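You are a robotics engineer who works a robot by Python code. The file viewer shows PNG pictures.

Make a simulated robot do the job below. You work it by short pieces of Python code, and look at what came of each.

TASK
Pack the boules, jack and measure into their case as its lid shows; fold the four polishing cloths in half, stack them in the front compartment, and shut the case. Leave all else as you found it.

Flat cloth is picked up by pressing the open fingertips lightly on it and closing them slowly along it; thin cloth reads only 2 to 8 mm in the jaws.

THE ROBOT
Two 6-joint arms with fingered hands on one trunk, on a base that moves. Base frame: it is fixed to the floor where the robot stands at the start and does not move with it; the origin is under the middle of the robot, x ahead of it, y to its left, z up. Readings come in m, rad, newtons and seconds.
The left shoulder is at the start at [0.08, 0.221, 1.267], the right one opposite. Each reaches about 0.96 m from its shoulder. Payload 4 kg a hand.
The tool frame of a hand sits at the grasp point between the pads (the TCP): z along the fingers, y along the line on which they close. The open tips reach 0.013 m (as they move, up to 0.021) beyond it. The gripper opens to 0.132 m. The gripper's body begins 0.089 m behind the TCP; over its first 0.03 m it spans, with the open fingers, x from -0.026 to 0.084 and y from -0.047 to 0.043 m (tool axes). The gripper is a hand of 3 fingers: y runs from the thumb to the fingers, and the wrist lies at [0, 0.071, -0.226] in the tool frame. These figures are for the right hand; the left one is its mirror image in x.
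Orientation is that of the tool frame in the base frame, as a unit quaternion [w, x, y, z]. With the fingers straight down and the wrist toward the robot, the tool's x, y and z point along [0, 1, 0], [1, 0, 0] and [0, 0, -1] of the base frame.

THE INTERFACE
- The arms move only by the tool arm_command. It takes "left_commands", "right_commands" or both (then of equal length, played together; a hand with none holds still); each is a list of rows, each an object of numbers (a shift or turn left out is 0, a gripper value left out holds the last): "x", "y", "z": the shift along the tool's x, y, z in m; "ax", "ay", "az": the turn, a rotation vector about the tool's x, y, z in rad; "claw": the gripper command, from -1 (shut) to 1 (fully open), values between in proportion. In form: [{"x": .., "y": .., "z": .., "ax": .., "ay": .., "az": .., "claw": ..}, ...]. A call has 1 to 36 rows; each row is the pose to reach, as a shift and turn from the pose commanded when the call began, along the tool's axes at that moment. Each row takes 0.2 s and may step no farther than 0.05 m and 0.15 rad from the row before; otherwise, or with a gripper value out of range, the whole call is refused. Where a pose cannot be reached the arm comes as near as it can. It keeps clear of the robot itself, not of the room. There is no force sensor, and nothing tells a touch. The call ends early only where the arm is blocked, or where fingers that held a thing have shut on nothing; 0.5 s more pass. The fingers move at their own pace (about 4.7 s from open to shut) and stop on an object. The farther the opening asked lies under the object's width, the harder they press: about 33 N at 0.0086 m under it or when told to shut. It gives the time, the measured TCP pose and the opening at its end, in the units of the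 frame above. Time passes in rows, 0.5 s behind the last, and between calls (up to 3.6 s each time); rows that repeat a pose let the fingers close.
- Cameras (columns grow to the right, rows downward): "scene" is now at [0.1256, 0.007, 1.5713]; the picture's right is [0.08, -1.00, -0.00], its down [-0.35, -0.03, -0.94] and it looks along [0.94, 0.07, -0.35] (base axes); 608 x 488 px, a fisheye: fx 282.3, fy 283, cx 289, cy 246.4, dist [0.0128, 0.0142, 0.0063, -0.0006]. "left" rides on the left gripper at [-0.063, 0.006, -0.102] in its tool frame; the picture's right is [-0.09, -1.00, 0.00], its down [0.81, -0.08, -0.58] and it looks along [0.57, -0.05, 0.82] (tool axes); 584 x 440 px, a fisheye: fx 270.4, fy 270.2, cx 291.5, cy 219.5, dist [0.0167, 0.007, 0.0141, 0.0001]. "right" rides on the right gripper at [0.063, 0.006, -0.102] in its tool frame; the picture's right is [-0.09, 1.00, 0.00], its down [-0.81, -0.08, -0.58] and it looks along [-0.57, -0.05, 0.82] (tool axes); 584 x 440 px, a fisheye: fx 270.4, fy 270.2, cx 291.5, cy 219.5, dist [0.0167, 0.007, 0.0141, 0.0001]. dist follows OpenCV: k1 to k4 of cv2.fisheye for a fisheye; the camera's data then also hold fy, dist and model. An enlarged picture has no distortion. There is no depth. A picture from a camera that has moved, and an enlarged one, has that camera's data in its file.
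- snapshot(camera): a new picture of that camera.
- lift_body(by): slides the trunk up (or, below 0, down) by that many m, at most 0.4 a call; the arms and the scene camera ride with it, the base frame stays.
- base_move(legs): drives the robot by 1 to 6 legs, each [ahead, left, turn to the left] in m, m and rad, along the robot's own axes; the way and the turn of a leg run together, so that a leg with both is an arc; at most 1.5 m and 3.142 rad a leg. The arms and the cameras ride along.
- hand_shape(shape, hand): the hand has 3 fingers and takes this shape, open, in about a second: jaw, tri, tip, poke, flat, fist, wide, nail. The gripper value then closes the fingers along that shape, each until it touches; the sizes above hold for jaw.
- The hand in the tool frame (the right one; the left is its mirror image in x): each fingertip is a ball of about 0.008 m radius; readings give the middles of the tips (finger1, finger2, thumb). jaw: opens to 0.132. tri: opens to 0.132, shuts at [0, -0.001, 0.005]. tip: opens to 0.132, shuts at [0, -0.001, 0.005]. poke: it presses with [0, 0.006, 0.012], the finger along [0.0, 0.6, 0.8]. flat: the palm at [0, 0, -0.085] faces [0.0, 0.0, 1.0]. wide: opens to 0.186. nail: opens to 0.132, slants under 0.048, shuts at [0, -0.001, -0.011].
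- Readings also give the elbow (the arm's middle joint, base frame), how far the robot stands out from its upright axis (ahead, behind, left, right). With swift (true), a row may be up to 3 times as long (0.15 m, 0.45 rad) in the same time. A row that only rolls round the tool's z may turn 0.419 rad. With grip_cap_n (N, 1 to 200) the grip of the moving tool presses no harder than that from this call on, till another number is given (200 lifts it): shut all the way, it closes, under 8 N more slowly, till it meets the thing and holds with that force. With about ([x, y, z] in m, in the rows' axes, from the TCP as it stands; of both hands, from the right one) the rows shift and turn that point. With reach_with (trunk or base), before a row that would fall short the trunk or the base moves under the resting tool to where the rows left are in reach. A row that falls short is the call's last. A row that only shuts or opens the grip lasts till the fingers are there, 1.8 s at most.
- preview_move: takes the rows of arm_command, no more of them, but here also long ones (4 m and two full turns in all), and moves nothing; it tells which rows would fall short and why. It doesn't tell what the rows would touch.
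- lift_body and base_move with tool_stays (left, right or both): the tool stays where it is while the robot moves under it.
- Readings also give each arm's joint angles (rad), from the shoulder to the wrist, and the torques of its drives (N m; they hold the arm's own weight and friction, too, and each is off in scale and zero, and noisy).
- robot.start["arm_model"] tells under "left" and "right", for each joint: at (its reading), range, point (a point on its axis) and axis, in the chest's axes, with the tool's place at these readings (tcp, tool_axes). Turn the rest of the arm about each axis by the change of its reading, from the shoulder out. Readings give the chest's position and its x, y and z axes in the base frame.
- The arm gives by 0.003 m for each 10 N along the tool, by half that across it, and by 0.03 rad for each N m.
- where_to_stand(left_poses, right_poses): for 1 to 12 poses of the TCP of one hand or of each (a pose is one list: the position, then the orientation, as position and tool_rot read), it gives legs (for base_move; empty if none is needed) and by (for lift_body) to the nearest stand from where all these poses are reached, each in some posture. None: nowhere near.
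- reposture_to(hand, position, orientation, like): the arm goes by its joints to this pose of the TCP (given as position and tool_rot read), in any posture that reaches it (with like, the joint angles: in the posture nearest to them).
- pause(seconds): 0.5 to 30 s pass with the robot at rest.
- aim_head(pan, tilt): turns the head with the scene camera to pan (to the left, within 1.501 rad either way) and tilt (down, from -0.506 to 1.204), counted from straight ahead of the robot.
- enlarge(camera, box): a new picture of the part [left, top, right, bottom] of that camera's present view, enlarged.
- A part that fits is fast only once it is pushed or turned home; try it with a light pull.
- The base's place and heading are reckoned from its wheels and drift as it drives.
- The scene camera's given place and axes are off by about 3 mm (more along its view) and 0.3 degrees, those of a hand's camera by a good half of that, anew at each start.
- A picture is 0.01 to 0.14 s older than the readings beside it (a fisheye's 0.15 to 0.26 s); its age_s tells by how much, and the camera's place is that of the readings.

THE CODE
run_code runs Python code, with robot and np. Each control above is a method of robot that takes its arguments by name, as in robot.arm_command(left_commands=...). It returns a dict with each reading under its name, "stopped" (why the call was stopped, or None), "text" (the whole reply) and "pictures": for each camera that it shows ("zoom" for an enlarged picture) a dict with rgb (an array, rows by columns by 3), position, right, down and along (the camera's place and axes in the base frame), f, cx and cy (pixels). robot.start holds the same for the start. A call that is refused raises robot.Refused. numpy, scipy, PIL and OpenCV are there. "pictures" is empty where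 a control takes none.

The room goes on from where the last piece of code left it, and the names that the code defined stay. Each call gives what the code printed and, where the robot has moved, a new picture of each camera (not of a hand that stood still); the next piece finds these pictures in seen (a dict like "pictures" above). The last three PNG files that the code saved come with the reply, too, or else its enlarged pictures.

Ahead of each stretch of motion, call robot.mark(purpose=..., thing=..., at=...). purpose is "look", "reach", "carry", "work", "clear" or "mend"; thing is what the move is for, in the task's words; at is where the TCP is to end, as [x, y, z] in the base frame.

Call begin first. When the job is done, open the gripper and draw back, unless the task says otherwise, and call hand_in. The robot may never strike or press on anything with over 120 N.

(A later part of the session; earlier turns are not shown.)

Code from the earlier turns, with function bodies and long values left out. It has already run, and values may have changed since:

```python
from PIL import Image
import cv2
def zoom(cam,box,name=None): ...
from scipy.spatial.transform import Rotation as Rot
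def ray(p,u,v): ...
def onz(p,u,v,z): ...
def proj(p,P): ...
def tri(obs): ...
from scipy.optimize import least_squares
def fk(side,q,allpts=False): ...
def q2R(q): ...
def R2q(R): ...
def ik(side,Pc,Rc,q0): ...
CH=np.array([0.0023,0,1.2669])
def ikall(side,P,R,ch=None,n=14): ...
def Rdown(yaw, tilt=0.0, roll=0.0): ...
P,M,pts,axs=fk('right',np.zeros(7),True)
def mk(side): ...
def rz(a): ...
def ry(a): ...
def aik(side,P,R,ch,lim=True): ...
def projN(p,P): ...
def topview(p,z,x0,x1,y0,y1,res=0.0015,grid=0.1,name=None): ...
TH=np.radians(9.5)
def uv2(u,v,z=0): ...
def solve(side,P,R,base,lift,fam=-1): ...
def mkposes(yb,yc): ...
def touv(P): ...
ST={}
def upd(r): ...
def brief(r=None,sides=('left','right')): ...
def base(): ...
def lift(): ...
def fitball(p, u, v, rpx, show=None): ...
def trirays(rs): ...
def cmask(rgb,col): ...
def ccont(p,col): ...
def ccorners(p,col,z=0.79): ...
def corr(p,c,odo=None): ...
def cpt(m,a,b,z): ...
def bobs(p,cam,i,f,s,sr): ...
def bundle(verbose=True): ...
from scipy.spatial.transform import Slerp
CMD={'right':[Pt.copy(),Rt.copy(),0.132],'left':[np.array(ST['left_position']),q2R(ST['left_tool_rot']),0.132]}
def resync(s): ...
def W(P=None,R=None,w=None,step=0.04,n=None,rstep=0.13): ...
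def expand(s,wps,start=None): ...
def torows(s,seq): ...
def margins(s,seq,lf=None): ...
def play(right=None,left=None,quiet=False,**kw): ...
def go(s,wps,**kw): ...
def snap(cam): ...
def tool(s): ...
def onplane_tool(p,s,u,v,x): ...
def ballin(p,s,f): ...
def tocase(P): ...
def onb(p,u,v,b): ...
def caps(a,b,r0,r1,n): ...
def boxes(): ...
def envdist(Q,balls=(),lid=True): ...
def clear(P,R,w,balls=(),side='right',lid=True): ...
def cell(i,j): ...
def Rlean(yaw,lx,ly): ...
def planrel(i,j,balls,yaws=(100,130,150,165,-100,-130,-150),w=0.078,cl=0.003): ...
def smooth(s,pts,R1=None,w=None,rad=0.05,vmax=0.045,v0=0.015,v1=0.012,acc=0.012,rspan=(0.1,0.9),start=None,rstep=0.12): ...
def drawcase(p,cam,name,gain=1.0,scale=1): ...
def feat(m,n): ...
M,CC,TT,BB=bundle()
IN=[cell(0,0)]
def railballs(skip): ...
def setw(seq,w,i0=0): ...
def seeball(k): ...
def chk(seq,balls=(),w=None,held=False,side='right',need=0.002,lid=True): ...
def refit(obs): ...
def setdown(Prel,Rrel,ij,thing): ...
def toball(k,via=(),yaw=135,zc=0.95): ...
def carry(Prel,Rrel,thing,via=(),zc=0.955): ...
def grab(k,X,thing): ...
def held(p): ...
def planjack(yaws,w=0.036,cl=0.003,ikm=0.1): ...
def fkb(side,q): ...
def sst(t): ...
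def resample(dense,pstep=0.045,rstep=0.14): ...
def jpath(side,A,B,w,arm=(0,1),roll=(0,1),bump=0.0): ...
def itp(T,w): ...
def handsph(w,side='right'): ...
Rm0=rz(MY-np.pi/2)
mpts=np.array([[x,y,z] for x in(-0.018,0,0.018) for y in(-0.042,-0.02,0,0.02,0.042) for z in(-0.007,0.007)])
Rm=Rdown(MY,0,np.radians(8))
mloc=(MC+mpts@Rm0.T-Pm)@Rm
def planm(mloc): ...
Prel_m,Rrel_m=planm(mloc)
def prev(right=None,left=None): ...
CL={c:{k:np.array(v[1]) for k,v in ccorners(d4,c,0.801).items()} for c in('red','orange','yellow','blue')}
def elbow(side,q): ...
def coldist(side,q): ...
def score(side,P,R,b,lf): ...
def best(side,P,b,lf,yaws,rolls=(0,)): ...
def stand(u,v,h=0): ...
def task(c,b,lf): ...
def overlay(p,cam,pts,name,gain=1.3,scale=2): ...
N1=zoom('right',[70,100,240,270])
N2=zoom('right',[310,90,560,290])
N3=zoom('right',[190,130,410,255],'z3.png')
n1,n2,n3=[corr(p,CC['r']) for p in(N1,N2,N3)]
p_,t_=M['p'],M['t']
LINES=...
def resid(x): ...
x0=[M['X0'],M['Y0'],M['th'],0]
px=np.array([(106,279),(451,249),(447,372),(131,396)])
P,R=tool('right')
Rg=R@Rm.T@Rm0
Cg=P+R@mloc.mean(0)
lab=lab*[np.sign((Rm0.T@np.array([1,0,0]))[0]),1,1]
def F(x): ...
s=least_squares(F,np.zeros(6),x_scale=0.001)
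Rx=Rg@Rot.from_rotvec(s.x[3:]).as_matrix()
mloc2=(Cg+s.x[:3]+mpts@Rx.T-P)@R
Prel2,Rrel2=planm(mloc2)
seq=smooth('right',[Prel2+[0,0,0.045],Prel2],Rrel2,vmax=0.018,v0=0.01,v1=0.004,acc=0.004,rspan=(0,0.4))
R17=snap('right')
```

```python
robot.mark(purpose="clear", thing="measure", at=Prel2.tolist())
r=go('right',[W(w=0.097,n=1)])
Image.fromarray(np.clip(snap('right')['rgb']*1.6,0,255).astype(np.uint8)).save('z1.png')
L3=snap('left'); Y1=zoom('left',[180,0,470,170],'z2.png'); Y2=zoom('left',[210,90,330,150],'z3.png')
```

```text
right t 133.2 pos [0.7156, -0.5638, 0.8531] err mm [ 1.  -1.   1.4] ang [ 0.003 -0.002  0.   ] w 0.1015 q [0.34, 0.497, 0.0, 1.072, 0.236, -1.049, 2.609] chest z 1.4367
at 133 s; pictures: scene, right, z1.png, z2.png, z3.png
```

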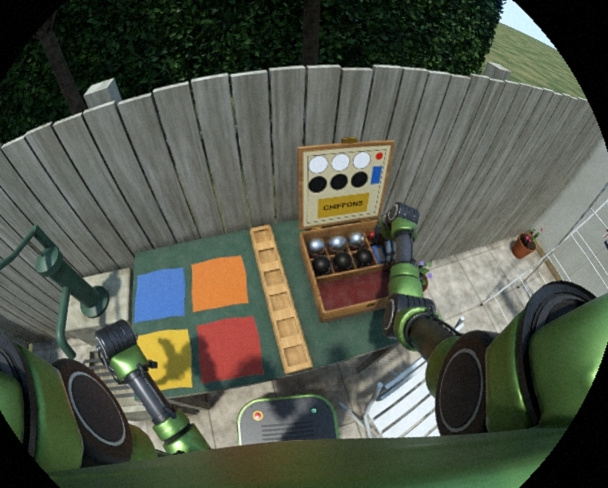

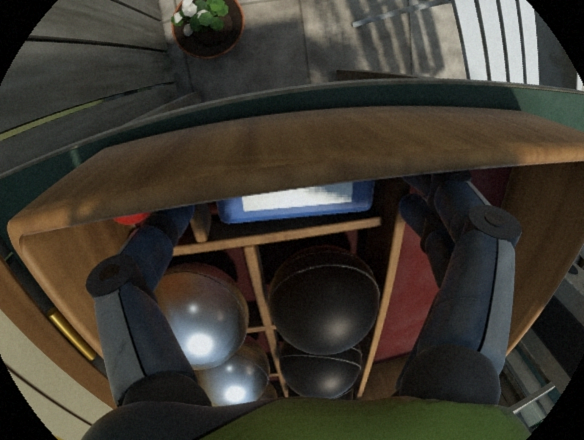

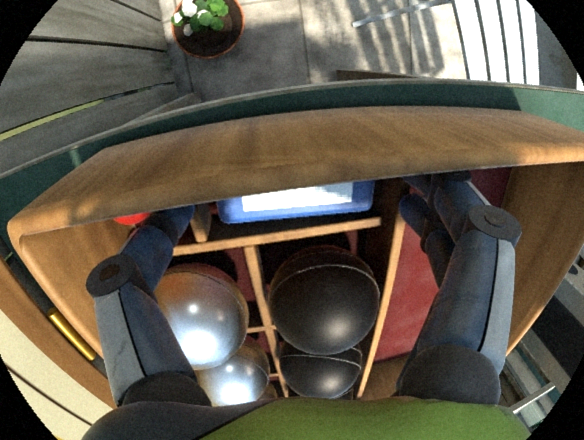

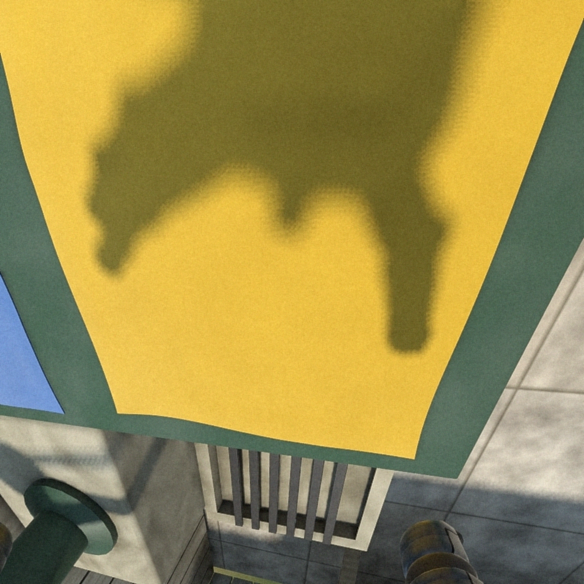

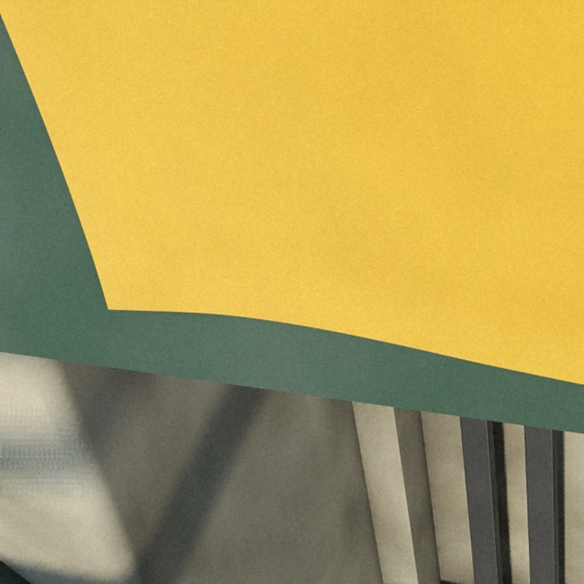

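```python
def yawrange(side,P,b,lf,roll=0,tilt=0):
    s=''
    for y in range(90,271,10):
        R=Rdown(TH+np.radians(y),np.radians(tilt),np.radians(roll)); q,m=solve(side,P,R,b,lf); sc=score(side,P,R,b,lf)
        s+=' . ' if sc<0.03 else (' + ' if q[6]>0 else ' - ')
    return s
print(' '*28+''.join('%3d'%y for y in range(9,28)))
b=base(); lf=lift()
for c in CL:
    cc=np.mean(list(CL[c].values()),0)
    for s,dv in(('left',0.073),('right',-0.073)):
        for z in(0.812,0.95): print('%-8s%-6s z=%.2f       '%(c,s,z)+yawrange(s,uv2(cc[0],cc[1]+dv,z),b,lf))
for s,bb in(('left',0.08),('right',0.226)):
    for a,z in((0.2,0.825),(0.29,0.91),(0.36,0.97)):
        for roll in((0,) if s=='left' else (0,-12,-24,12)): print('case    %-6s z=%.2f r=%3d '%(s,z,roll)+yawrange(s,cpt(M,a,bb,z),b,lf,roll))
```

```text
9 10 11 12 13 14 15 16 17 18 19 20 21 22 23 24 25 26 27
red     left   z=0.81        +  +  +  +  +  +  +  +  .  .  -  -  -  -  -  -  -  -  - 
red     left   z=0.95        .  +  +  +  +  +  +  +  .  .  -  -  -  -  -  -  -  .  . 
red     right  z=0.81        .  -  -  -  -  -  -  -  -  -  -  -  -  .  +  +  +  +  + 
red     right  z=0.95        .  .  .  .  .  -  -  -  -  -  -  -  -  .  +  +  +  +  + 
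orange  left   z=0.81        +  +  +  +  +  +  +  +  +  .  -  -  -  -  -  -  -  -  - 
orange  left   z=0.95        +  +  +  +  +  +  +  +  .  .  -  -  -  -  -  -  -  -  - 
orange  right  z=0.81        .  .  .  .  .  .  -  -  -  -  -  .  .  +  +  +  +  +  . 
orange  right  z=0.95        -  -  -  -  -  -  -  -  -  -  -  .  .  +  +  +  +  +  + 
yellow  left   z=0.81        .  .  +  +  +  +  +  +  +  +  +  +  +  .  -  -  -  -  - 
yellow  left   z=0.95        .  .  .  .  .  +  +  +  +  +  +  +  +  .  -  -  -  -  - 
yellow  right  z=0.81        .  .  .  .  .  .  .  -  -  -  -  -  -  -  -  .  +  +  + 
yellow  right  z=0.95        .  .  .  .  -  -  -  -  -  -  -  -  -  -  .  .  +  +  + 
blue    left   z=0.81        +  +  +  +  +  +  +  +  +  +  +  .  -  -  -  -  -  -  - 
blue    left   z=0.95        .  +  +  +  +  +  +  +  +  +  +  .  .  -  -  -  -  -  - 
blue    right  z=0.81        .  .  .  .  .  .  .  .  .  .  .  .  .  .  .  .  .  .  . 
blue    right  z=0.95        .  .  .  .  .  .  .  .  .  .  .  .  .  .  .  .  .  .  . 
case    left   z=0.82 r=  0  +  +  +  +  .  -  -  -  -  -  -  .  .  .  .  .  .  .  . 
case    left   z=0.91 r=  0  +  +  +  .  -  -  -  -  -  -  -  -  -  -  -  -  .  .  . 
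case    left   z=0.97 r=  0  +  +  .  .  -  -  -  -  -  -  -  -  -  .  .  .  .  .  . 
case    right  z=0.82 r=  0  -  -  -  -  -  -  .  .  +  +  +  +  +  +  +  +  +  +  + 
case    right  z=0.82 r=-12  -  -  -  -  -  -  .  +  +  +  +  +  +  +  +  +  +  +  + 
case    right  z=0.82 r=-24  -  -  -  -  -  .  .  +  +  +  +  +  +  +  +  +  +  .  . 
case    right  z=0.82 r= 12  -  -  -  -  -  -  -  .  +  +  +  +  +  +  +  +  +  +  + 
case    right  z=0.91 r=  0  -  -  -  -  -  -  .  +  +  +  +  +  +  +  +  +  .  .  . 
case    right  z=0.91 r=-12  -  -  -  -  -  .  .  +  +  +  +  +  +  +  +  .  .  .  . 
case    right  z=0.91 r=-24  -  -  -  -  -  .  .  +  +  +  +  +  +  +  .  .  .  .  . 
case    right  z=0.91 r= 12  -  -  -  -  -  -  .  .  +  +  +  +  +  +  +  +  +  .  . 
case    right  z=0.97 r=  0  -  -  -  -  -  .  .  +  +  +  +  +  +  +  .  .  .  .  . 
case    right  z=0.97 r=-12  -  -  -  -  -  .  .  +  +  +  +  +  +  .  .  .  .  .  . 
case    right  z=0.97 r=-24  -  -  -  -  .  .  +  +  +  +  +  +  .  .  .  .  .  .  . 
case    right  z=0.97 r= 12  -  -  -  -  -  .  .  +  +  +  +  +  +  +  +  .  .  .  .
at 133 s; pictures: none, as the robot has not moved
```

```python
def clothinfo(col,box,z=0.8015,name=None,cam='scene'):
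    p=corr(zoom(cam,box,name),CC[cam[0]]); c=ccont(p,col); Wd=np.array([touv(onz(p,u,v,z))[:2] for u,v in c]); out={}
    for n,d in(('FL',(1,1)),('FR',(1,-1)),('NR',(-1,-1)),('NL',(-1,1))): out[n]=Wd[np.argmax(Wd@np.array(d))]
    print(col,{k:v.round(4).tolist() for k,v in out.items()}); return out,Wd
def pinchpts(cn,Wd,dl=0.025,dr=0.037):
    mL=(cn['FL']+cn['NL'])/2; mR=(cn['FR']+cn['NR'])/2; e=(mL-mR)/np.linalg.norm(mL-mR); f=np.array([e[1],-e[0]])
    c=(mL+mR)/2; s=(Wd-c)@e; t=(Wd-c)@f
    sl=s[(abs(t)<0.03)&(s>0)].mean(); sr=s[(abs(t)<0.03)&(s<0)].mean(); out=[]
    for sv in(sl-dl,sr+dr):
        k=abs(s-sv)<0.006; mid=(t[k&(t>0)].mean()+t[k&(t<0)].mean())/2; out.append(c+e*sv+f*mid*0.5); print('s',round(sv,4),'mid offset',round(mid,4))
    return out[0],out[1],np.arctan2(f[1],f[0])
cn,Wd=clothinfo('red',[180,300,280,400],name='z1.png'); pl,pr,ang=pinchpts(cn,Wd); print(pl,pr,np.degrees(ang))
def armsph(side,P,R,w):
    S=handsph(w,side); S=np.c_[P+S[:,:3]@R.T,S[:,3]]; q,_=solve(side,P,R,base(),lift()); b=base(); Rb=rz(b[2]); o=np.array([b[0],b[1],0])+Rb@(CH+[0,0,lift()])
    e=o+Rb@elbow(side,q); wr=P+R@np.array([0,0.071,-0.226]); sh=o+Rb@np.array([0.078,0.221*(1 if side=='left' else -1),0])
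    return np.vstack([S,caps(e,wr,0.07,0.05,8),caps(sh,e,0.065,0.07,6)])
def armarm(a,b):
    A=armsph('left',*a); B=armsph('right',*b); return (np.linalg.norm(A[:,None,:3]-B[None,:,:3],axis=2)-A[:,None,3]-B[None,:,3]).min()
def stretch(s,seq,n,start=None):
    full=[tuple(start or CMD[s])]+list(seq); T=np.arange(len(full)); sl=Slerp(T,Rot.from_matrix([d[1] for d in full])); Ps=np.array([d[0] for d in full])
    return [(np.array([np.interp(t,T,Ps[:,k]) for k in range(3)]),sl(min(t,T[-1])).as_matrix(),full[int(np.ceil(t-1e-9))][2]) for t in np.linspace(0,T[-1],n+1)[1:]]
def chk2(sl,sr,need=0.004,aa=0.012,table=0.0,preview=True):
    n=max(len(sl),len(sr)); sl=sl+[sl[-1]]*(n-len(sl)); sr=sr+[sr[-1]]*(n-len(sr))
    chk(sl,IN,side='left',need=need); chk(sr,IN,side='right',need=need)
    d=[armarm(a,b) for a,b in zip(sl,sr)]; low=min(((P+handsph(w,s)[:,:3]@R.T)[:,2]-handsph(w,s)[:,3]).min() for s,q in(('left',sl),('right',sr)) for P,R,w in q)
    print('arm-arm %.3f (row %d) lowest %.4f'%(min(d),np.argmin(d),low)); assert min(d)>aa and low>=0.8+table
    if preview: assert prev(right=sr,left=sl)
TILT=-0.023; W0=0.04
RL=Rdown(TH+np.radians(193),TILT); RR=Rdown(TH+np.radians(229),TILT)
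PLp=uv2(*pl,0.85); PRp=uv2(*pr,0.85)
print(solve('left',PLp,RL,base(),lift()),solve('right',PRp,RR,base(),lift()),solve('right',PRp+[0,0,0.11],RR,base(),lift()),armarm((PLp,RL,W0),(PRp,RR,W0)))
resync('left'); P0,R0_,w0=CMD['right']
sr=smooth('right',[P0+[0,0,0.095],PRp+[0.03,-0.05,0.095],PRp],RR,rspan=(0.15,0.7),v0=0.012,v1=0.012); sr=setw(sr,W0,3)
d,qa,qb=jpath('left',CMD['left'][:2],(PLp+[0,0.012,0.06],RL),W0,bump=0.015)
sl=resample(d); sl+=smooth('left',[PLp],start=sl[-1],v0=0.025,v1=0.012)
n=max(len(sl),len(sr)); print(len(sl),len(sr)); sl=stretch('left',sl,n); sr=stretch('right',sr,n)
chk2(sl,sr,need=0.002)
```

```text
red {'FL': [0.5004, 0.0306], 'FR': [0.4957, -0.1652], 'NR': [0.2986, -0.1598], 'NL': [0.3033, 0.0364]}
s 0.0724 mid offset 0.0016
s -0.0674 mid offset 0.0024
[0.402  0.0079] [ 0.3991 -0.1319] -1.358182678192983
(array([-0.0443, -0.5002,  0.    ,  2.144 , -0.2978, -1.0295, -2.6554]), np.float64(0.3466158403640067)) (array([-0.8301, -0.0698,  0.    ,  1.7987,  0.1194, -1.0617,  2.9526]), np.float64(0.04935236505994833)) (array([-0.8301, -0.008 ,  0.    ,  2.0607,  0.1061, -1.3836,  2.9912]), np.float64(0.01074860680901546)) 0.04399190006375532
24 18
rows 24  min clearance 0.3536 (row 23.0)  ik margin 0.04
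rows 24  min clearance 0.0040 (row 0.0)  ik margin 0.05
arm-arm 0.044 (row 23) lowest 0.8374
left hand would fall short: row 9, 10, 11, 12, 13, 14, 15, 16, 17, 18, 19, 20, 21, 22, 23, 24 (row 9: the arm would meet the robot's body; short by 0.016 m and 0.157 rad; another posture of the arm reaches the last pose; with reach_with the robot looks for a place from which the rows are in reach)
left fingertips at the last pose, as now bent (base frame): [[0.322, 0.057, 0.847], [0.331, 0.035, 0.847], [0.464, 0.103, 0.845]]
right fingertips at the last pose, as now bent (base frame): [[0.396, -0.12, 0.846], [0.374, -0.11, 0.846], [0.446, -0.016, 0.843]]
Traceback (most recent call last):
  File "code70", line 37, in <module>
    chk2(sl,sr,need=0.002)
    ~~~~^^^^^^^^^^^^^^^^^^
  File "code70", line 27, in chk2
    if preview: assert prev(right=sr,left=sl)
                       ~~~~^^^^^^^^^^^^^^^^^^
AssertionError
at 133 s; pictures: scene, z1.png
```

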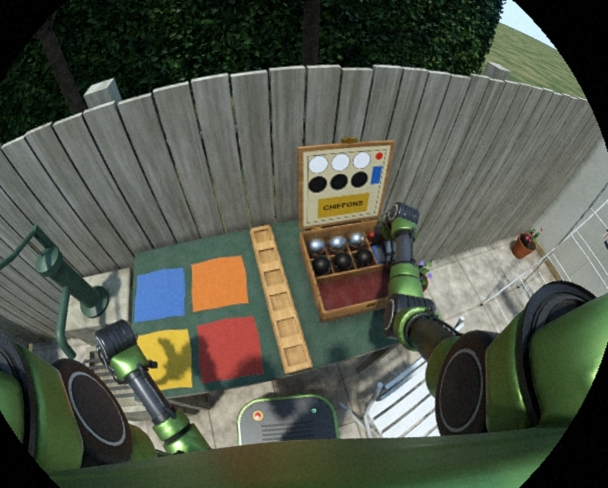

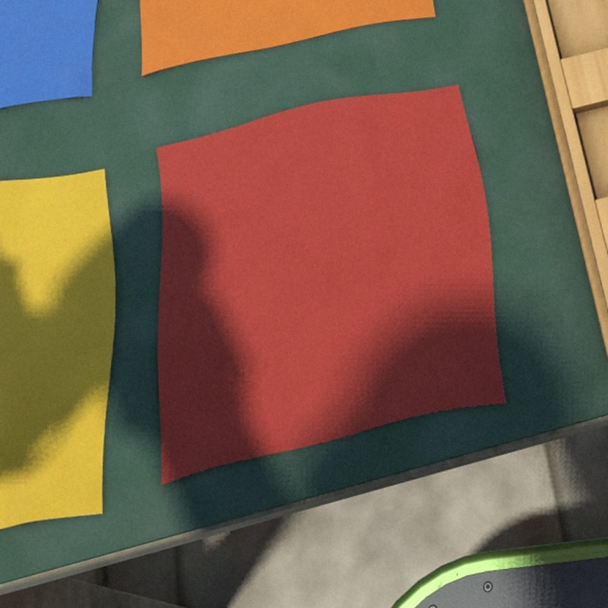

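```python
def coldist(side,q):
    e=elbow(side,q); return np.hypot(max(e[0]+0.07,0),max(abs(e[1])-0.105,0))-0.012
def jpath2(side,A,B,w,spans,bump=0.0):
    qa=solve(side,*A,base(),lift())[0]; qb=solve(side,*B,base(),lift())[0]; d=[]
    ea=A[0]-fkb(side,qa)[0]; eb=B[0]-fkb(side,qb)[0]
    for t in np.linspace(0,1,120):
        f=np.array([sst((t-spans[i][0])/(spans[i][1]-spans[i][0])) if i in spans else t for i in range(7)])
        P,R=fkb(side,qa+(qb-qa)*f); d.append((P+ea*(1-t)+eb*t+[0,0,bump*np.sin(np.pi*t)],R,w))
    d[0]=(A[0],A[1],w); d[-1]=(B[0],B[1],w); return d
RL=Rdown(TH+np.radians(186),TILT); RR=Rdown(TH+np.radians(231),TILT)
d=jpath2('left',CMD['left'][:2],(PLp+[0,0.012,0.06],RL),W0,{0:(-0.15,0.7),1:(0.35,1),3:(0,1)},bump=0.0)
sl=resample(d); sl+=smooth('left',[PLp],start=sl[-1],v0=0.025,v1=0.012)
sr=smooth('right',[P0+[0,0,0.095],PRp+[0.03,-0.05,0.095],PRp],RR,rspan=(0.15,0.7),v0=0.012,v1=0.012); sr=setw(sr,W0,3)
n=max(len(sl),len(sr)); sl=stretch('left',sl,n); sr=stretch('right',sr,n)
print(np.array([P for P,_,_ in sl])[:,2].round(3))
chk2(sl,sr,need=0.002,table=0.03)
robot.mark(purpose="reach", thing="red polishing cloth", at=uv2(*pr,0.813).tolist())
r=play(right=sr,left=sl); print(r['left_fingertips'],r['right_fingertips'])
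L4=snap('left'); R18=snap('right')
```

```text
[0.933 0.932 0.931 0.93  0.929 0.929 0.929 0.929 0.929 0.929 0.928 0.927 0.925 0.923 0.92  0.917 0.914 0.911 0.909 0.908 0.908 0.91  0.886 0.864 0.85 ]
rows 25  min clearance 0.3323 (row 14.5)  ik margin 0.03
rows 25  min clearance 0.0040 (row 0.0)  ik margin 0.10
arm-arm 0.046 (row 24) lowest 0.8374
right t 134.3 pos [0.7137, -0.5621, 0.899] err mm [ 298.3 -497.9   49. ] ang [-0.126 -0.032  0.915] w 0.0964 q [0.339, 0.482, 0.0, 1.232, 0.22, -1.19, 2.646] chest z 1.4367
left t 134.3 pos [0.3714, 0.225, 0.9311] err mm [-23.8 150.9  81.1] ang [ 0.259  0.596 -2.472] w 0.0688 q [0.466, -0.384, 0.0, 2.306, -0.475, -1.925, -0.887] chest z 1.4367
STOPPED stopped in row 3 (right hand): the held thing left the tool; the commanded pose is now the measured one t: 134.3
left_position: [0.3714, 0.225, 0.9311]
left_tool_rot: [0.054, 0.793, 0.564, 0.226]
left_grip_width: 0.0688
left_shape: jaw
left_fingertips: [[-0.0116, 0.0428, 0.0053], [0.0121, 0.0416, 0.005], [-0.0005, -0.0447, 0.0046]]
left_joint angles: [0.466, -0.384, 0.0, 2.306, -0.475, -1.925, -0.887]
left_joint torques: [-0.23, 1.42, 0.18, 7.12, -0.22, 0.18, 0.07]
left_elbow: [0.042, 0.004, 1.075]
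right_position: [0.7137, -0.5621, 0.899]
right_tool_rot: [0.066, 0.753, -0.655, -0.028]
right_grip_width: 0.0964
right_shape: jaw
right_fingertips: [[0.0125, 0.0557, 0.0051], [-0.0128, 0.0563, 0.005],
Traceback (most recent call last):
  File "code71", line 18, in <module>
    r=play(right=sr,left=sl); print(r['left_fingertips'],r['right_fingertips'])
  File "code21", line 34, in play
    print('STOPPED',r['stopped'],r['text'][:600]); raise RuntimeError('stopped')
                                                   ^^^^^^^^^^^^^^^^^^^^^^^^^^^^^
RuntimeError: stopped
at 135 s; pictures: scene, right, left
```

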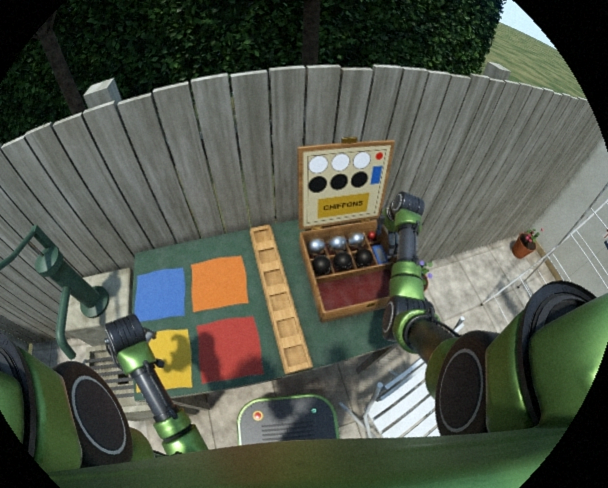

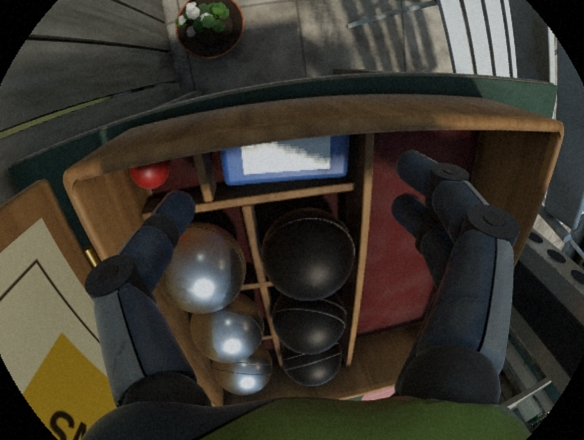

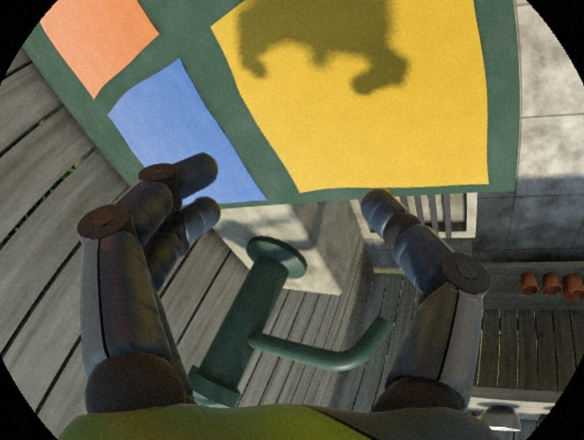

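```python
L4a=snap('left'); LZ=zoom('left',[80,0,520,220])
resync('left'); resync('right'); P0=CMD['right'][0]
d=jpath2('left',CMD['left'][:2],(PLp+[0,0.012,0.06],RL),W0,{0:(-0.3,0.65),1:(0.3,1),3:(0,1)},bump=0.0)
sl=resample(d); sl+=smooth('left',[PLp],start=sl[-1],v0=0.025,v1=0.012)
sr=smooth('right',[P0+[0,0,0.05],PRp+[0.03,-0.05,0.095],PRp],RR,w=W0,rspan=(0.08,0.7),v0=0.015,v1=0.012)
n=max(len(sl),len(sr)); sl=stretch('left',sl,n); sr=stretch('right',sr,n)
chk2(sl,sr,need=0.004,table=0.03)
r=play(right=sr,left=sl); print(r['left_fingertips'],r['right_fingertips'])
L4=snap('left'); R18=snap('right')
```

```text
rows 22  min clearance 0.3310 (row 11.5)  ik margin 0.06
rows 22  min clearance 0.0223 (row 0.0)  ik margin 0.10
arm-arm 0.046 (row 21) lowest 0.8374
right t 140.4 pos [0.4147, -0.0642, 0.8501] err mm [-0.7  0.   0.1] ang [-0.001  0.004  0.001] w 0.0387 q [-0.822, -0.07, 0.0, 1.803, 0.145, -1.073, 2.908] chest z 1.4367
left t 140.4 pos [0.3942, 0.0748, 0.8504] err mm [-1.   0.7  0.4] ang [-0.001  0.005  0.002] w 0.0393 q [-0.005, -0.506, 0.0, 2.15, -0.18, -0.991, -2.847] chest z 1.4367
[[-0.0123, 0.0283, 0.005], [0.0112, 0.0281, 0.0054], [0.0003, -0.0291, 0.004]] [[0.0122, 0.0283, 0.006], [-0.0116, 0.0286, 0.0066], [-0.0005, -0.0281, 0.0039]]
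at 140 s; pictures: scene, right, left, 184_zoom.png
```

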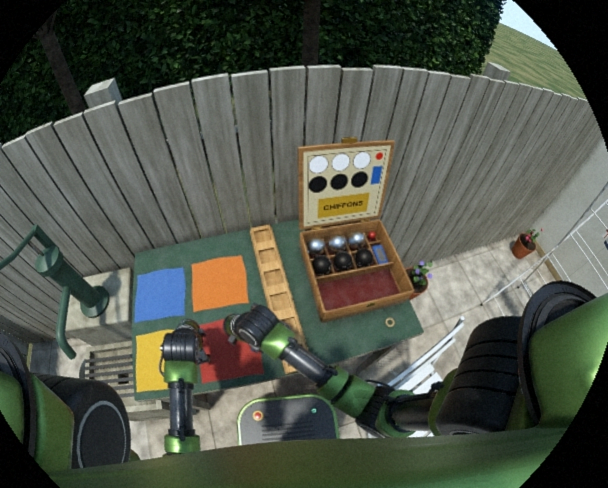

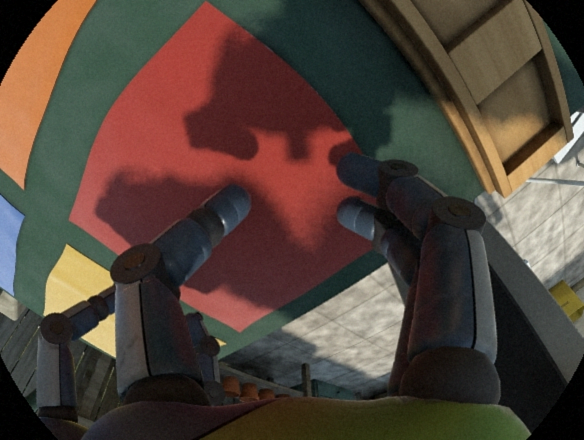

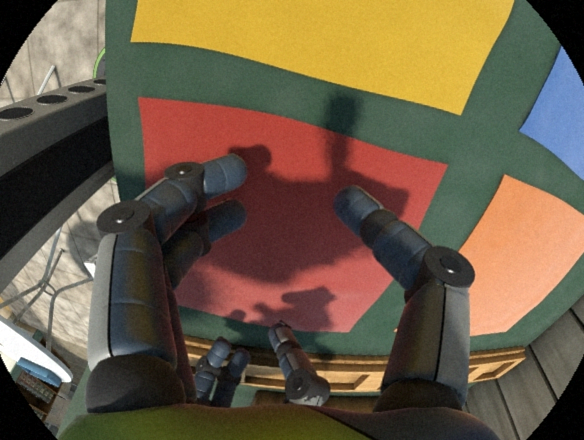

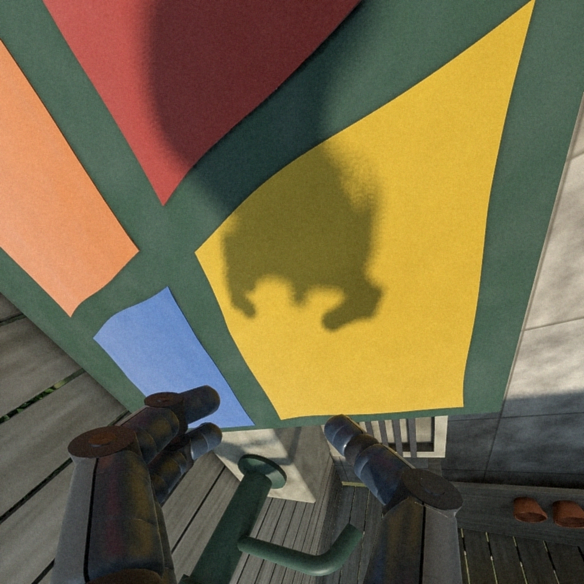

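```python
SZ=zoom('scene',[290,215,430,335]); drawcase(SZ,'s','z1.png')
T2={'rNL':[(L4,'l',138,97),(R18,'r',240,331.5)],'rFL':[(L4,'l',447,164),(R18,'r',68.5,218),(LZ,'l',164,206)],'rFR':[(L4,'l',350,333),(R18,'r',207,1.5)],
'yNR':[(L4,'l',131,41)],'yFR':[(L4,'l',461,115),(R18,'r',66,244),(LZ,'l',195,253)],'oNL':[(L4,'l',504,174),(LZ,'l',139,251)],'bNR':[(L4,'l',519,131),(LZ,'l',167,287)],
'yNL':[(LZ,'l',463,407),(Y1,'l',415,459)],'yFL':[(LZ,'l',282,418),(Y1,'l',117,413)]}
prior={k:uv2(*CL[{'r':'red','y':'yellow','o':'orange','b':'blue'}[k[0]]][k[1:]])[:2] for k in T2}; ks=list(T2)
def F(x):
    c={'l':x[:6],'r':CC['r']+x[6:12]}; z=x[12]; r=[]
    for i,k in enumerate(ks):
        X=x[16+2*i:18+2*i]
        for p,cam,u,v in T2[k]: r+=list((proj(corr(p,c[cam]),[X[0],X[1],z])-[u,v])/1.0)
        r+=list((X-(rz(x[15])[:2,:2]@(prior[k]-[0.45,0.1])+[0.45,0.1]+x[13:15]))/0.0015)
    return np.r_[r,x[:6]/[.0017,.0017,.003,.003,.003,.003],x[6:12]/[.001,.001,.001,.002,.002,.002],x[13:16]/[.004,.004,.01]]
s=least_squares(F,np.r_[np.zeros(12),0.801,0,0,0,np.array([prior[k] for k in ks]).ravel()],x_scale=0.001,loss='soft_l1')
sd=np.sqrt(np.diag(np.linalg.pinv(s.jac.T@s.jac))); print(s.x[:16],sd[12],np.sqrt(np.mean(s.fun**2)))
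CC['l']=s.x[:6].copy()
for i,k in enumerate(ks): print(k,touv([*s.x[16+2*i:18+2*i],0])[:2])
topview(corr(L4,CC['l']),0.801,0.25,0.56,-0.16,0.16,res=0.0005,grid=0.05,name='z2.png'); print(PLp,PRp)
```

```text
[ 0.0005 -0.0014  0.0016  0.0014 -0.0002  0.0056 -0.      0.0016  0.0002 -0.0004  0.0008 -0.0016  0.8008 -0.0028  0.0011  0.0038] 0.001637001280866659 0.6620075828104593
rNL [0.3013 0.0363]
rFL [0.4989 0.0312]
rFR [ 0.4943 -0.1649]
yNR [0.2955 0.07  ]
yFR [0.4934 0.0647]
oNL [0.5513 0.0383]
bNR [0.5456 0.0714]
yNL [0.2991 0.266 ]
yFL [0.496  0.2598]
[0.3952 0.0741 0.85  ] [ 0.4154 -0.0642  0.85  ]
at 140 s; pictures: z1.png, z2.png
```

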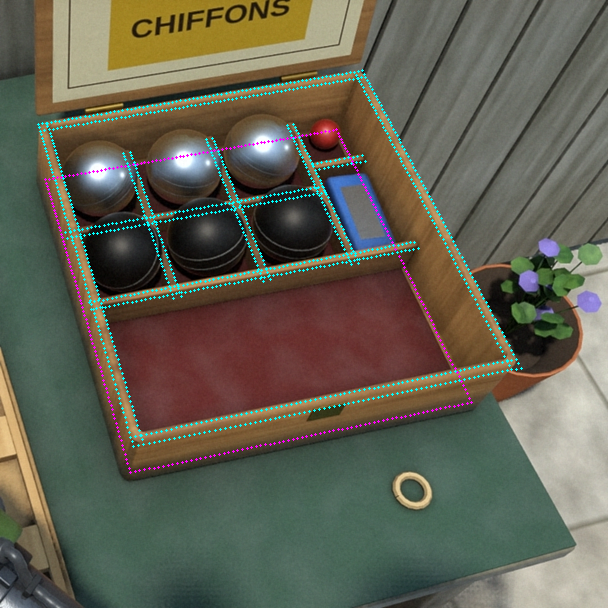

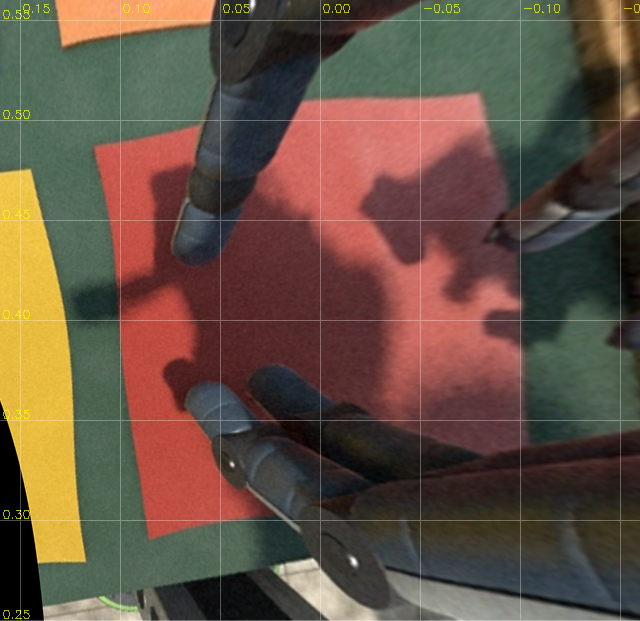

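```python
def tq(): print('torques L',ST['left_joint torques'],'R',ST['right_joint torques']); print('tips L',ST['left_fingertips'],'R',ST['right_fingertips'])
tq()
ZP=0.8125
PL0=uv2(pl[0]-0.0017,pl[1],ZP); PR0=uv2(pr[0]-0.0017,pr[1],ZP)
sl=smooth('left',[PL0],vmax=0.014,v0=0.01,v1=0.002,acc=0.003); sr=smooth('right',[PR0],vmax=0.014,v0=0.01,v1=0.002,acc=0.003)
r=play(right=sr,left=sl,grip_cap_n=200); tq()
```

```text
torques L [-0.27, -0.5, 0.13, 7.83, -0.2, 0.38, 0.06] R [2.52, 7.67, 1.24, 7.91, 0.48, 0.25, 0.11]
tips L [[-0.0123, 0.0283, 0.005], [0.0112, 0.0281, 0.0054], [0.0003, -0.0291, 0.004]] R [[0.0122, 0.0283, 0.006], [-0.0116, 0.0286, 0.0066], [-0.0005, -0.0281, 0.0039]]
right t 141.7 pos [0.4141, -0.0641, 0.8156] err mm [0.4 0.4 3.1] ang [0.004 0.005 0.001] w 0.039 q [-0.822, -0.073, 0.0, 1.703, 0.154, -0.965, 2.889] chest z 1.437
left t 141.7 pos [0.393, 0.074, 0.8154] err mm [-0.5  0.2  2.9] ang [0.004 0.005 0.002] w 0.0394 q [-0.009, -0.501, 0.0, 2.044, -0.199, -0.888, -2.815] chest z 1.437
torques L [-0.62, -1.58, 0.26, 5.51, 0.18, 0.16, 0.15] R [1.82, 5.38, 1.57, 5.23, 0.56, -0.24, 0.15]
tips L [[-0.0123, 0.0283, 0.005], [0.0112, 0.0281, 0.0054], [0.0003, -0.0291, 0.004]] R [[0.0122, 0.0283, 0.006], [-0.0116, 0.0286, 0.0066], [0.0004, -0.028, 0.0037]]
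at 142 s; pictures: scene, right, left
```

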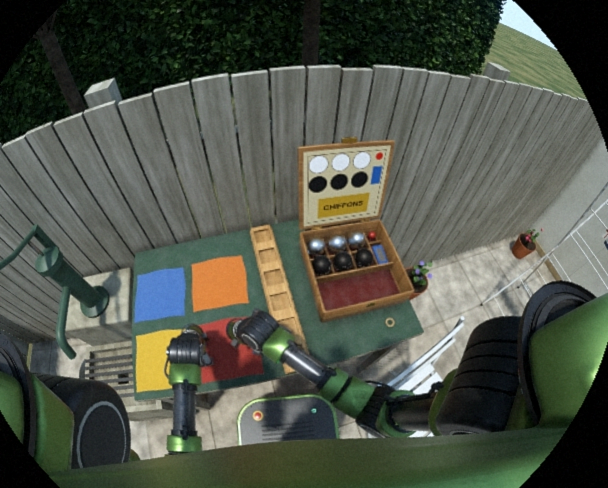

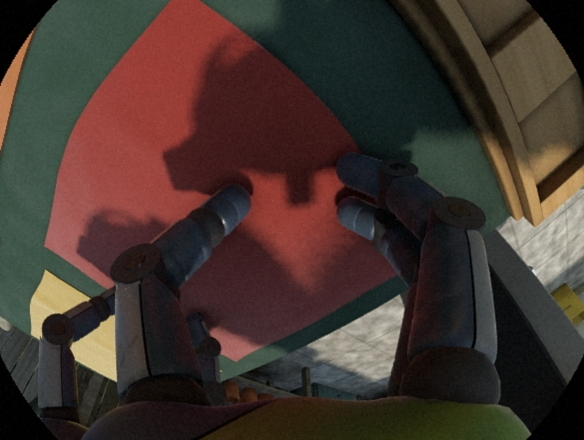

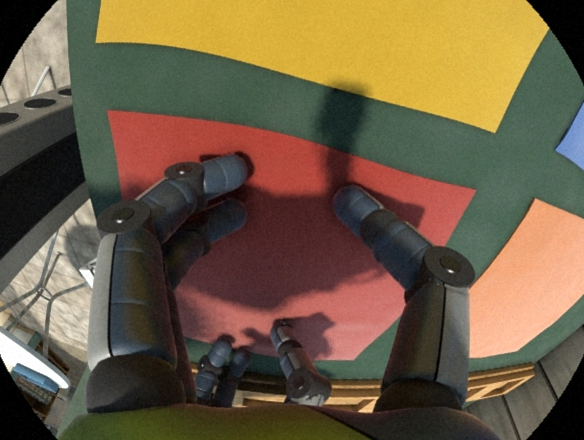

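```python
def closeseq(s,dv,w0=W0,stepw=0.004):
    P,R,_=CMD[s]; ws=list(np.arange(w0-stepw,0.003,-stepw))+[0.0,0.0]
    return [(P+uv2(0,dv,0)*min(1,(w0-w)/(w0-0.004)),R,float(w)) for w in ws]
robot.mark(purpose="work", thing="red polishing cloth", at=PR0.tolist())
r=play(right=closeseq('right',0.014),left=closeseq('left',0.0)); tq()
def both(n1='z1.png',n2='z2.png',box=[170,90,420,340],g=1.3):
    for cam,n in(('left',n1),('right',n2)): Image.fromarray(np.clip(zoom(cam,box)['rgb']*g,0,255).astype(np.uint8)).save(n)
both()
```

```text
right t 145.6 pos [0.4111, -0.0508, 0.8125] err mm [-0.3 -0.1  0. ] ang [-0.001  0.004  0.001] w 0.0 q [-0.853, -0.049, 0.0, 1.67, 0.131, -0.96, 2.927] chest z 1.4367
left t 145.6 pos [0.3924, 0.0742, 0.8134] err mm [-1.1  0.4  0.9] ang [-0.001  0.005  0.002] w 0.0025 q [-0.007, -0.501, 0.0, 2.04, -0.195, -0.888, -2.819] chest z 1.4367
torques L [0.14, -0.06, 0.22, 7.36, -0.11, 0.41, 0.03] R [1.9, 8.27, 1.41, 8.75, 0.47, 0.18, 0.09]
tips L [[-0.0117, 0.0039, 0.003], [0.0118, 0.0032, 0.0034], [-0.0004, -0.0038, -0.0002]] R [[0.012, -0.0046, 0.0025], [-0.0115, -0.0035, 0.0017], [-0.0005, 0.0066, -0.0016]]
at 147 s; pictures: scene, right, left, z1.png, z2.png
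```

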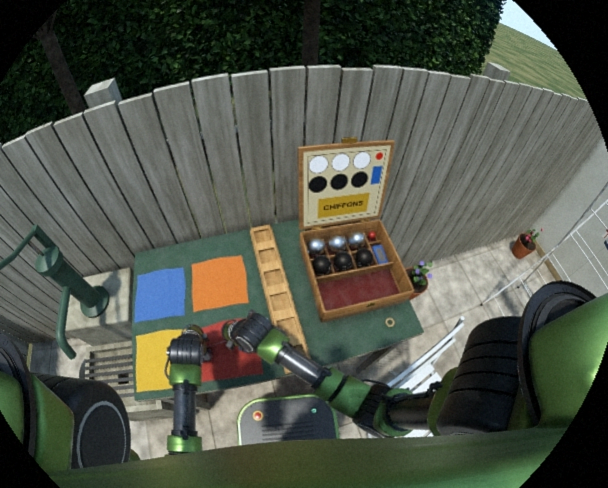

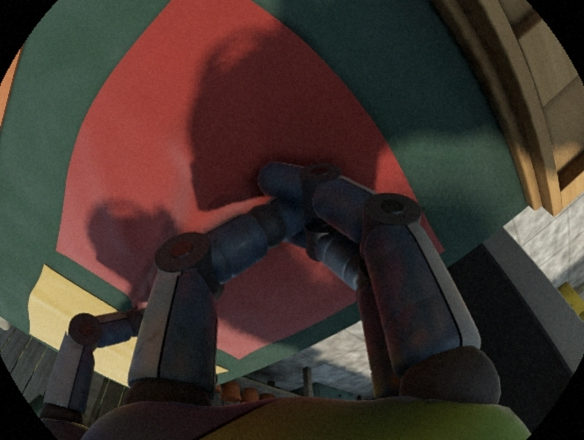

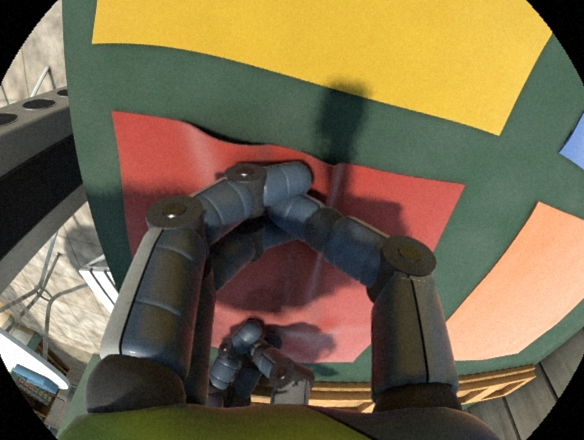

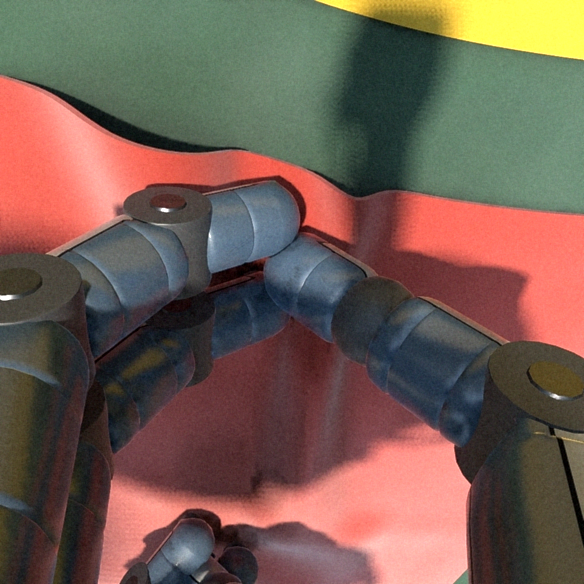

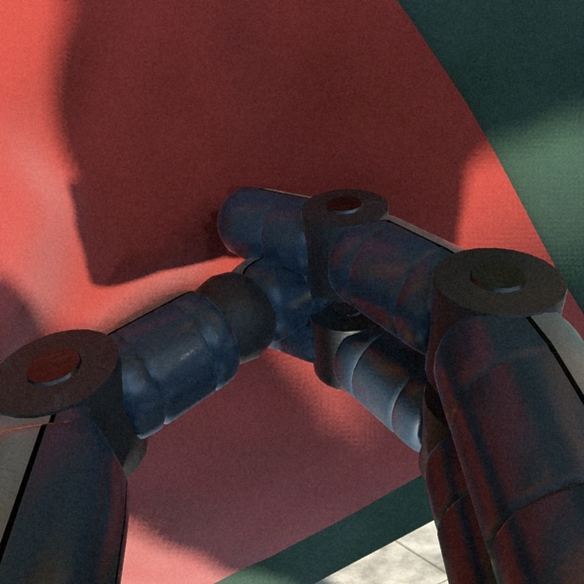

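```python
L5=snap('left'); R19=snap('right')
Image.fromarray(np.clip(zoom('left',[190,270,380,420])['rgb']*1.2,0,255).astype(np.uint8)).save('z1.png')
Image.fromarray(np.clip(zoom('right',[30,230,270,400])['rgb']*1.6,0,255).astype(np.uint8)).save('z2.png')
Image.fromarray(np.clip(zoom('left',[100,90,380,230])['rgb']*1.2,0,255).astype(np.uint8)).save('z3.png')
l5=corr(L5,CC['l']); r19=corr(R19,CC['r'])
for n,p,u,v in[('NL',l5,112,111),('FL',l5,465,185),('FR',l5,357,362),('FL',r19,56,250),('NL',r19,238,359),('NR',r19,443,252)]: print(n,touv(onz(p,u,v,0.801)))
```

```text
NL [0.3063 0.0373 0.801 ]
FL [0.4867 0.0333 0.801 ]
FR [ 0.4957 -0.1597  0.801 ]
FL [0.4869 0.0322 0.801 ]
NL [0.3083 0.0382 0.801 ]
NR [ 0.2984 -0.1564  0.801 ]
at 147 s; pictures: z1.png, z2.png, z3.png
```

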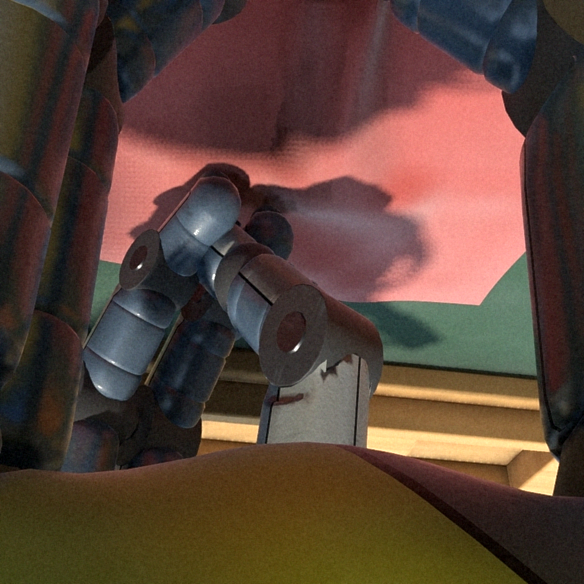

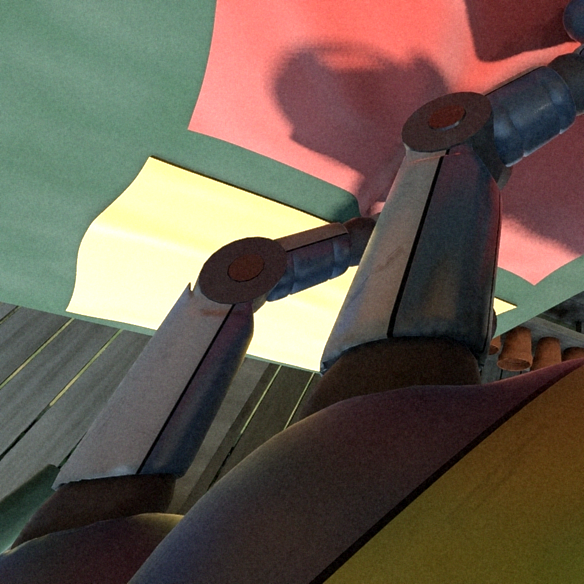

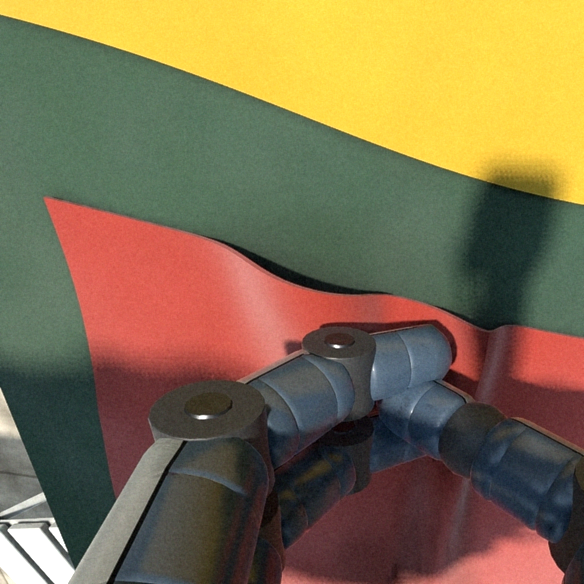

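```python
import matplotlib
matplotlib.use('Agg'); import matplotlib.pyplot as plt
def edgepts(p,x0,x1,y0,y1):
    m=cmask(p['rgb'],'red'); out=[]
    for x in range(x0,x1):
        k=np.nonzero(m[y0:y1,x])[0]
        if len(k): out.append((x,y0+k[0]))
    return out
e0=np.array([touv(onz(corr(L4,CC['l']),u,v,0.801)) for u,v in edgepts(L4,140,446,85,200)])
ZE=zoom('left',[100,90,480,230]); ze=corr(ZE,CC['l']); ep=edgepts(ZE,2,582,0,583); pts=[]
for u,v in ep:
    o,d=ray(ze,u,v); o=touv(o); d=touv(d); X=o+d*(0.801-o[2])/d[2]
    for _ in range(3): vv=np.interp(X[0],e0[:,0],e0[:,1])+0.0015; X=o+d*(vv-o[1])/d[1]
    pts.append(X)
pts=np.array(pts); plt.figure(figsize=(10,3)); plt.plot(pts[:,0],pts[:,2],'.',ms=2); plt.axis('equal'); plt.xlim(0.29,0.5); plt.ylim(0.78,0.84); plt.grid(); plt.savefig('z1.png')
Image.fromarray(ZE['rgb']).save('z2.png')
```

```text
Traceback (most recent call last):
  File "code77", line 1, in <module>
    import matplotlib
ModuleNotFoundError: No module named 'matplotlib'
at 147 s; pictures: none, as the robot has not moved
```

```python
def edgepts(p,x0,x1,y0,y1):
    m=cmask(p['rgb'],'red'); out=[]
    for x in range(x0,x1):
        k=np.nonzero(m[y0:y1,x])[0]
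        if len(k): out.append((x,y0+k[0]))
    return out
e0=np.array([touv(onz(corr(L4,CC['l']),u,v,0.801)) for u,v in edgepts(L4,140,446,85,200)])
ZE=zoom('left',[100,90,480,230]); ze=corr(ZE,CC['l']); ep=edgepts(ZE,2,582,0,583); pts=[]
for u,v in ep:
    o,d=ray(ze,u,v); o=touv(o); d=touv(d); X=o+d*(0.801-o[2])/d[2]
    for _ in range(3): vv=np.interp(X[0],e0[:,0],e0[:,1])+0.0015; X=o+d*(vv-o[1])/d[1]
    pts.append(X)
I=np.full((300,1050,3),255,np.uint8)
for x in np.arange(0.29,0.501,0.01): cv2.line(I,(int((x-0.29)*5000),0),(int((x-0.29)*5000),300),(220,220,220)); cv2.putText(I,'%d'%round(x*100),(int((x-0.29)*5000),295),0,0.4,(0,0,0))
for z in np.arange(0.79,0.84,0.01): cv2.line(I,(0,int((0.84-z)*5000)),(1050,int((0.84-z)*5000)),(220,220,220))
for X in pts: cv2.circle(I,(int((X[0]-0.29)*5000),int((0.84-X[2])*5000)),1,(255,0,0),-1)
P,R=tool('left')
for t in ST['left_fingertips']: X=touv(P+R@np.array(t)); cv2.circle(I,(int((X[0]-0.29)*5000),int((0.84-X[2])*5000)),40,(0,0,255),1)
Image.fromarray(I).save('z1.png'); Image.fromarray(ZE['rgb']).save('z2.png')
```

```text
at 147 s; pictures: z1.png, z2.png
```

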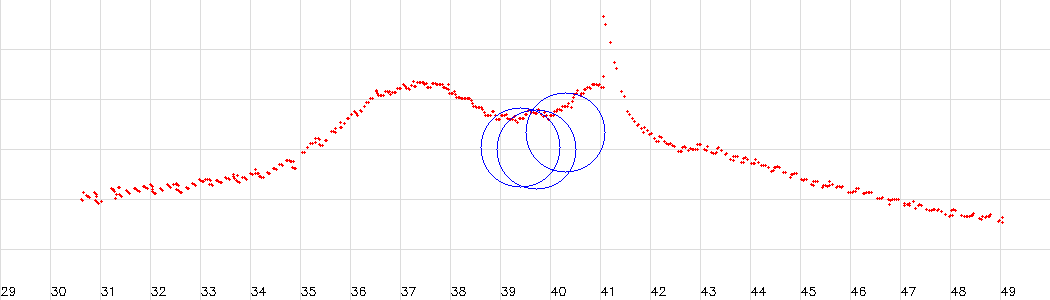

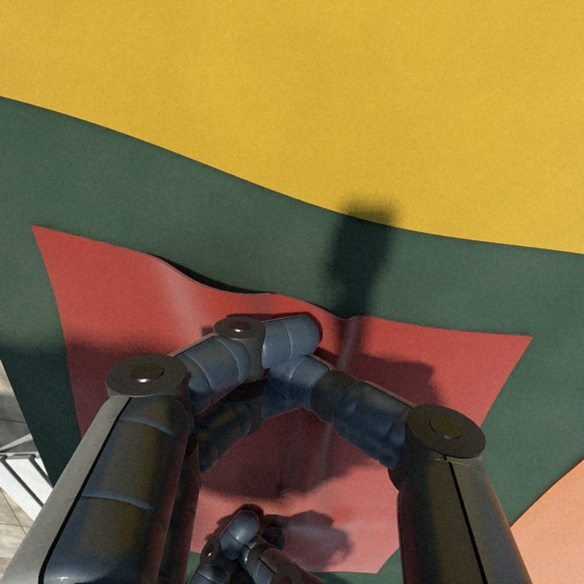

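```python
robot.mark(purpose="mend", thing="red polishing cloth", at=uv2(0.398,-0.063,0.83).tolist())
P0=CMD['left'][0]; P1=CMD['right'][0]; W0=0.075
RL=Rdown(TH+np.radians(179),-0.018); PLc=uv2(0.3975,-0.063,0.835)
sl=smooth('left',[P0+[0,0,0.04],PLc+[0,0,0.015],PLc],RL,w=W0,vmax=0.02,v0=0.012,v1=0.008,rad=0.02); sl=[(P,R,0.012 if i==0 else w) for i,(P,R,w) in enumerate(sl)]
sr=smooth('right',[P1+[0,0,0.06],uv2(0.40,-0.31,0.92)],Rdown(TH+np.radians(231),0),w=0.04,v0=0.02,v1=0.015)
n=max(len(sl),len(sr)); sl=stretch('left',sl,n+1)
chk2(sl,sr,need=0.004,table=0.0)
r=play(right=sr,left=sl); tq()
L6=snap('left'); topview(corr(L6,CC['l']),0.801,0.25,0.56,-0.16,0.16,res=0.0005,grid=0.05,name='z2.png')
```

```text
rows 8  min clearance 0.2808 (row 7.0)  ik margin 0.16
rows 8  min clearance 0.0440 (row 6.0)  ik margin 0.07
arm-arm 0.032 (row 0) lowest 0.8126
right t 149.4 pos [0.4455, -0.2399, 0.9204] err mm [-0.2 -0.2  0.4] ang [-0.    -0.    -0.001] w 0.0395 q [-0.288, -0.251, 0.0, 2.175, 0.459, -1.388, 2.44] chest z 1.4367
left t 149.4 pos [0.4011, 0.0034, 0.8357] err mm [-1.3 -0.1  0.7] ang [ 0.003 -0.003 -0.002] w 0.0742 q [-0.325, -0.468, 0.0, 2.084, -0.332, -1.009, -2.606] chest z 1.4367
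torques L [0.13, 0.7, 0.22, 7.28, -0.21, 0.52, 0.06] R [1.57, 5.23, 1.62, 7.99, 0.56, 0.09, 0.15]
tips L [[-0.0122, 0.0447, 0.005], [0.0115, 0.0446, 0.0051], [0.0006, -0.0456, 0.0041]] R [[0.0124, 0.0285, 0.0052], [-0.0121, 0.0277, 0.006], [-0.0005, -0.0289, 0.0043]]
at 149 s; pictures: scene, right, left, z2.png
```

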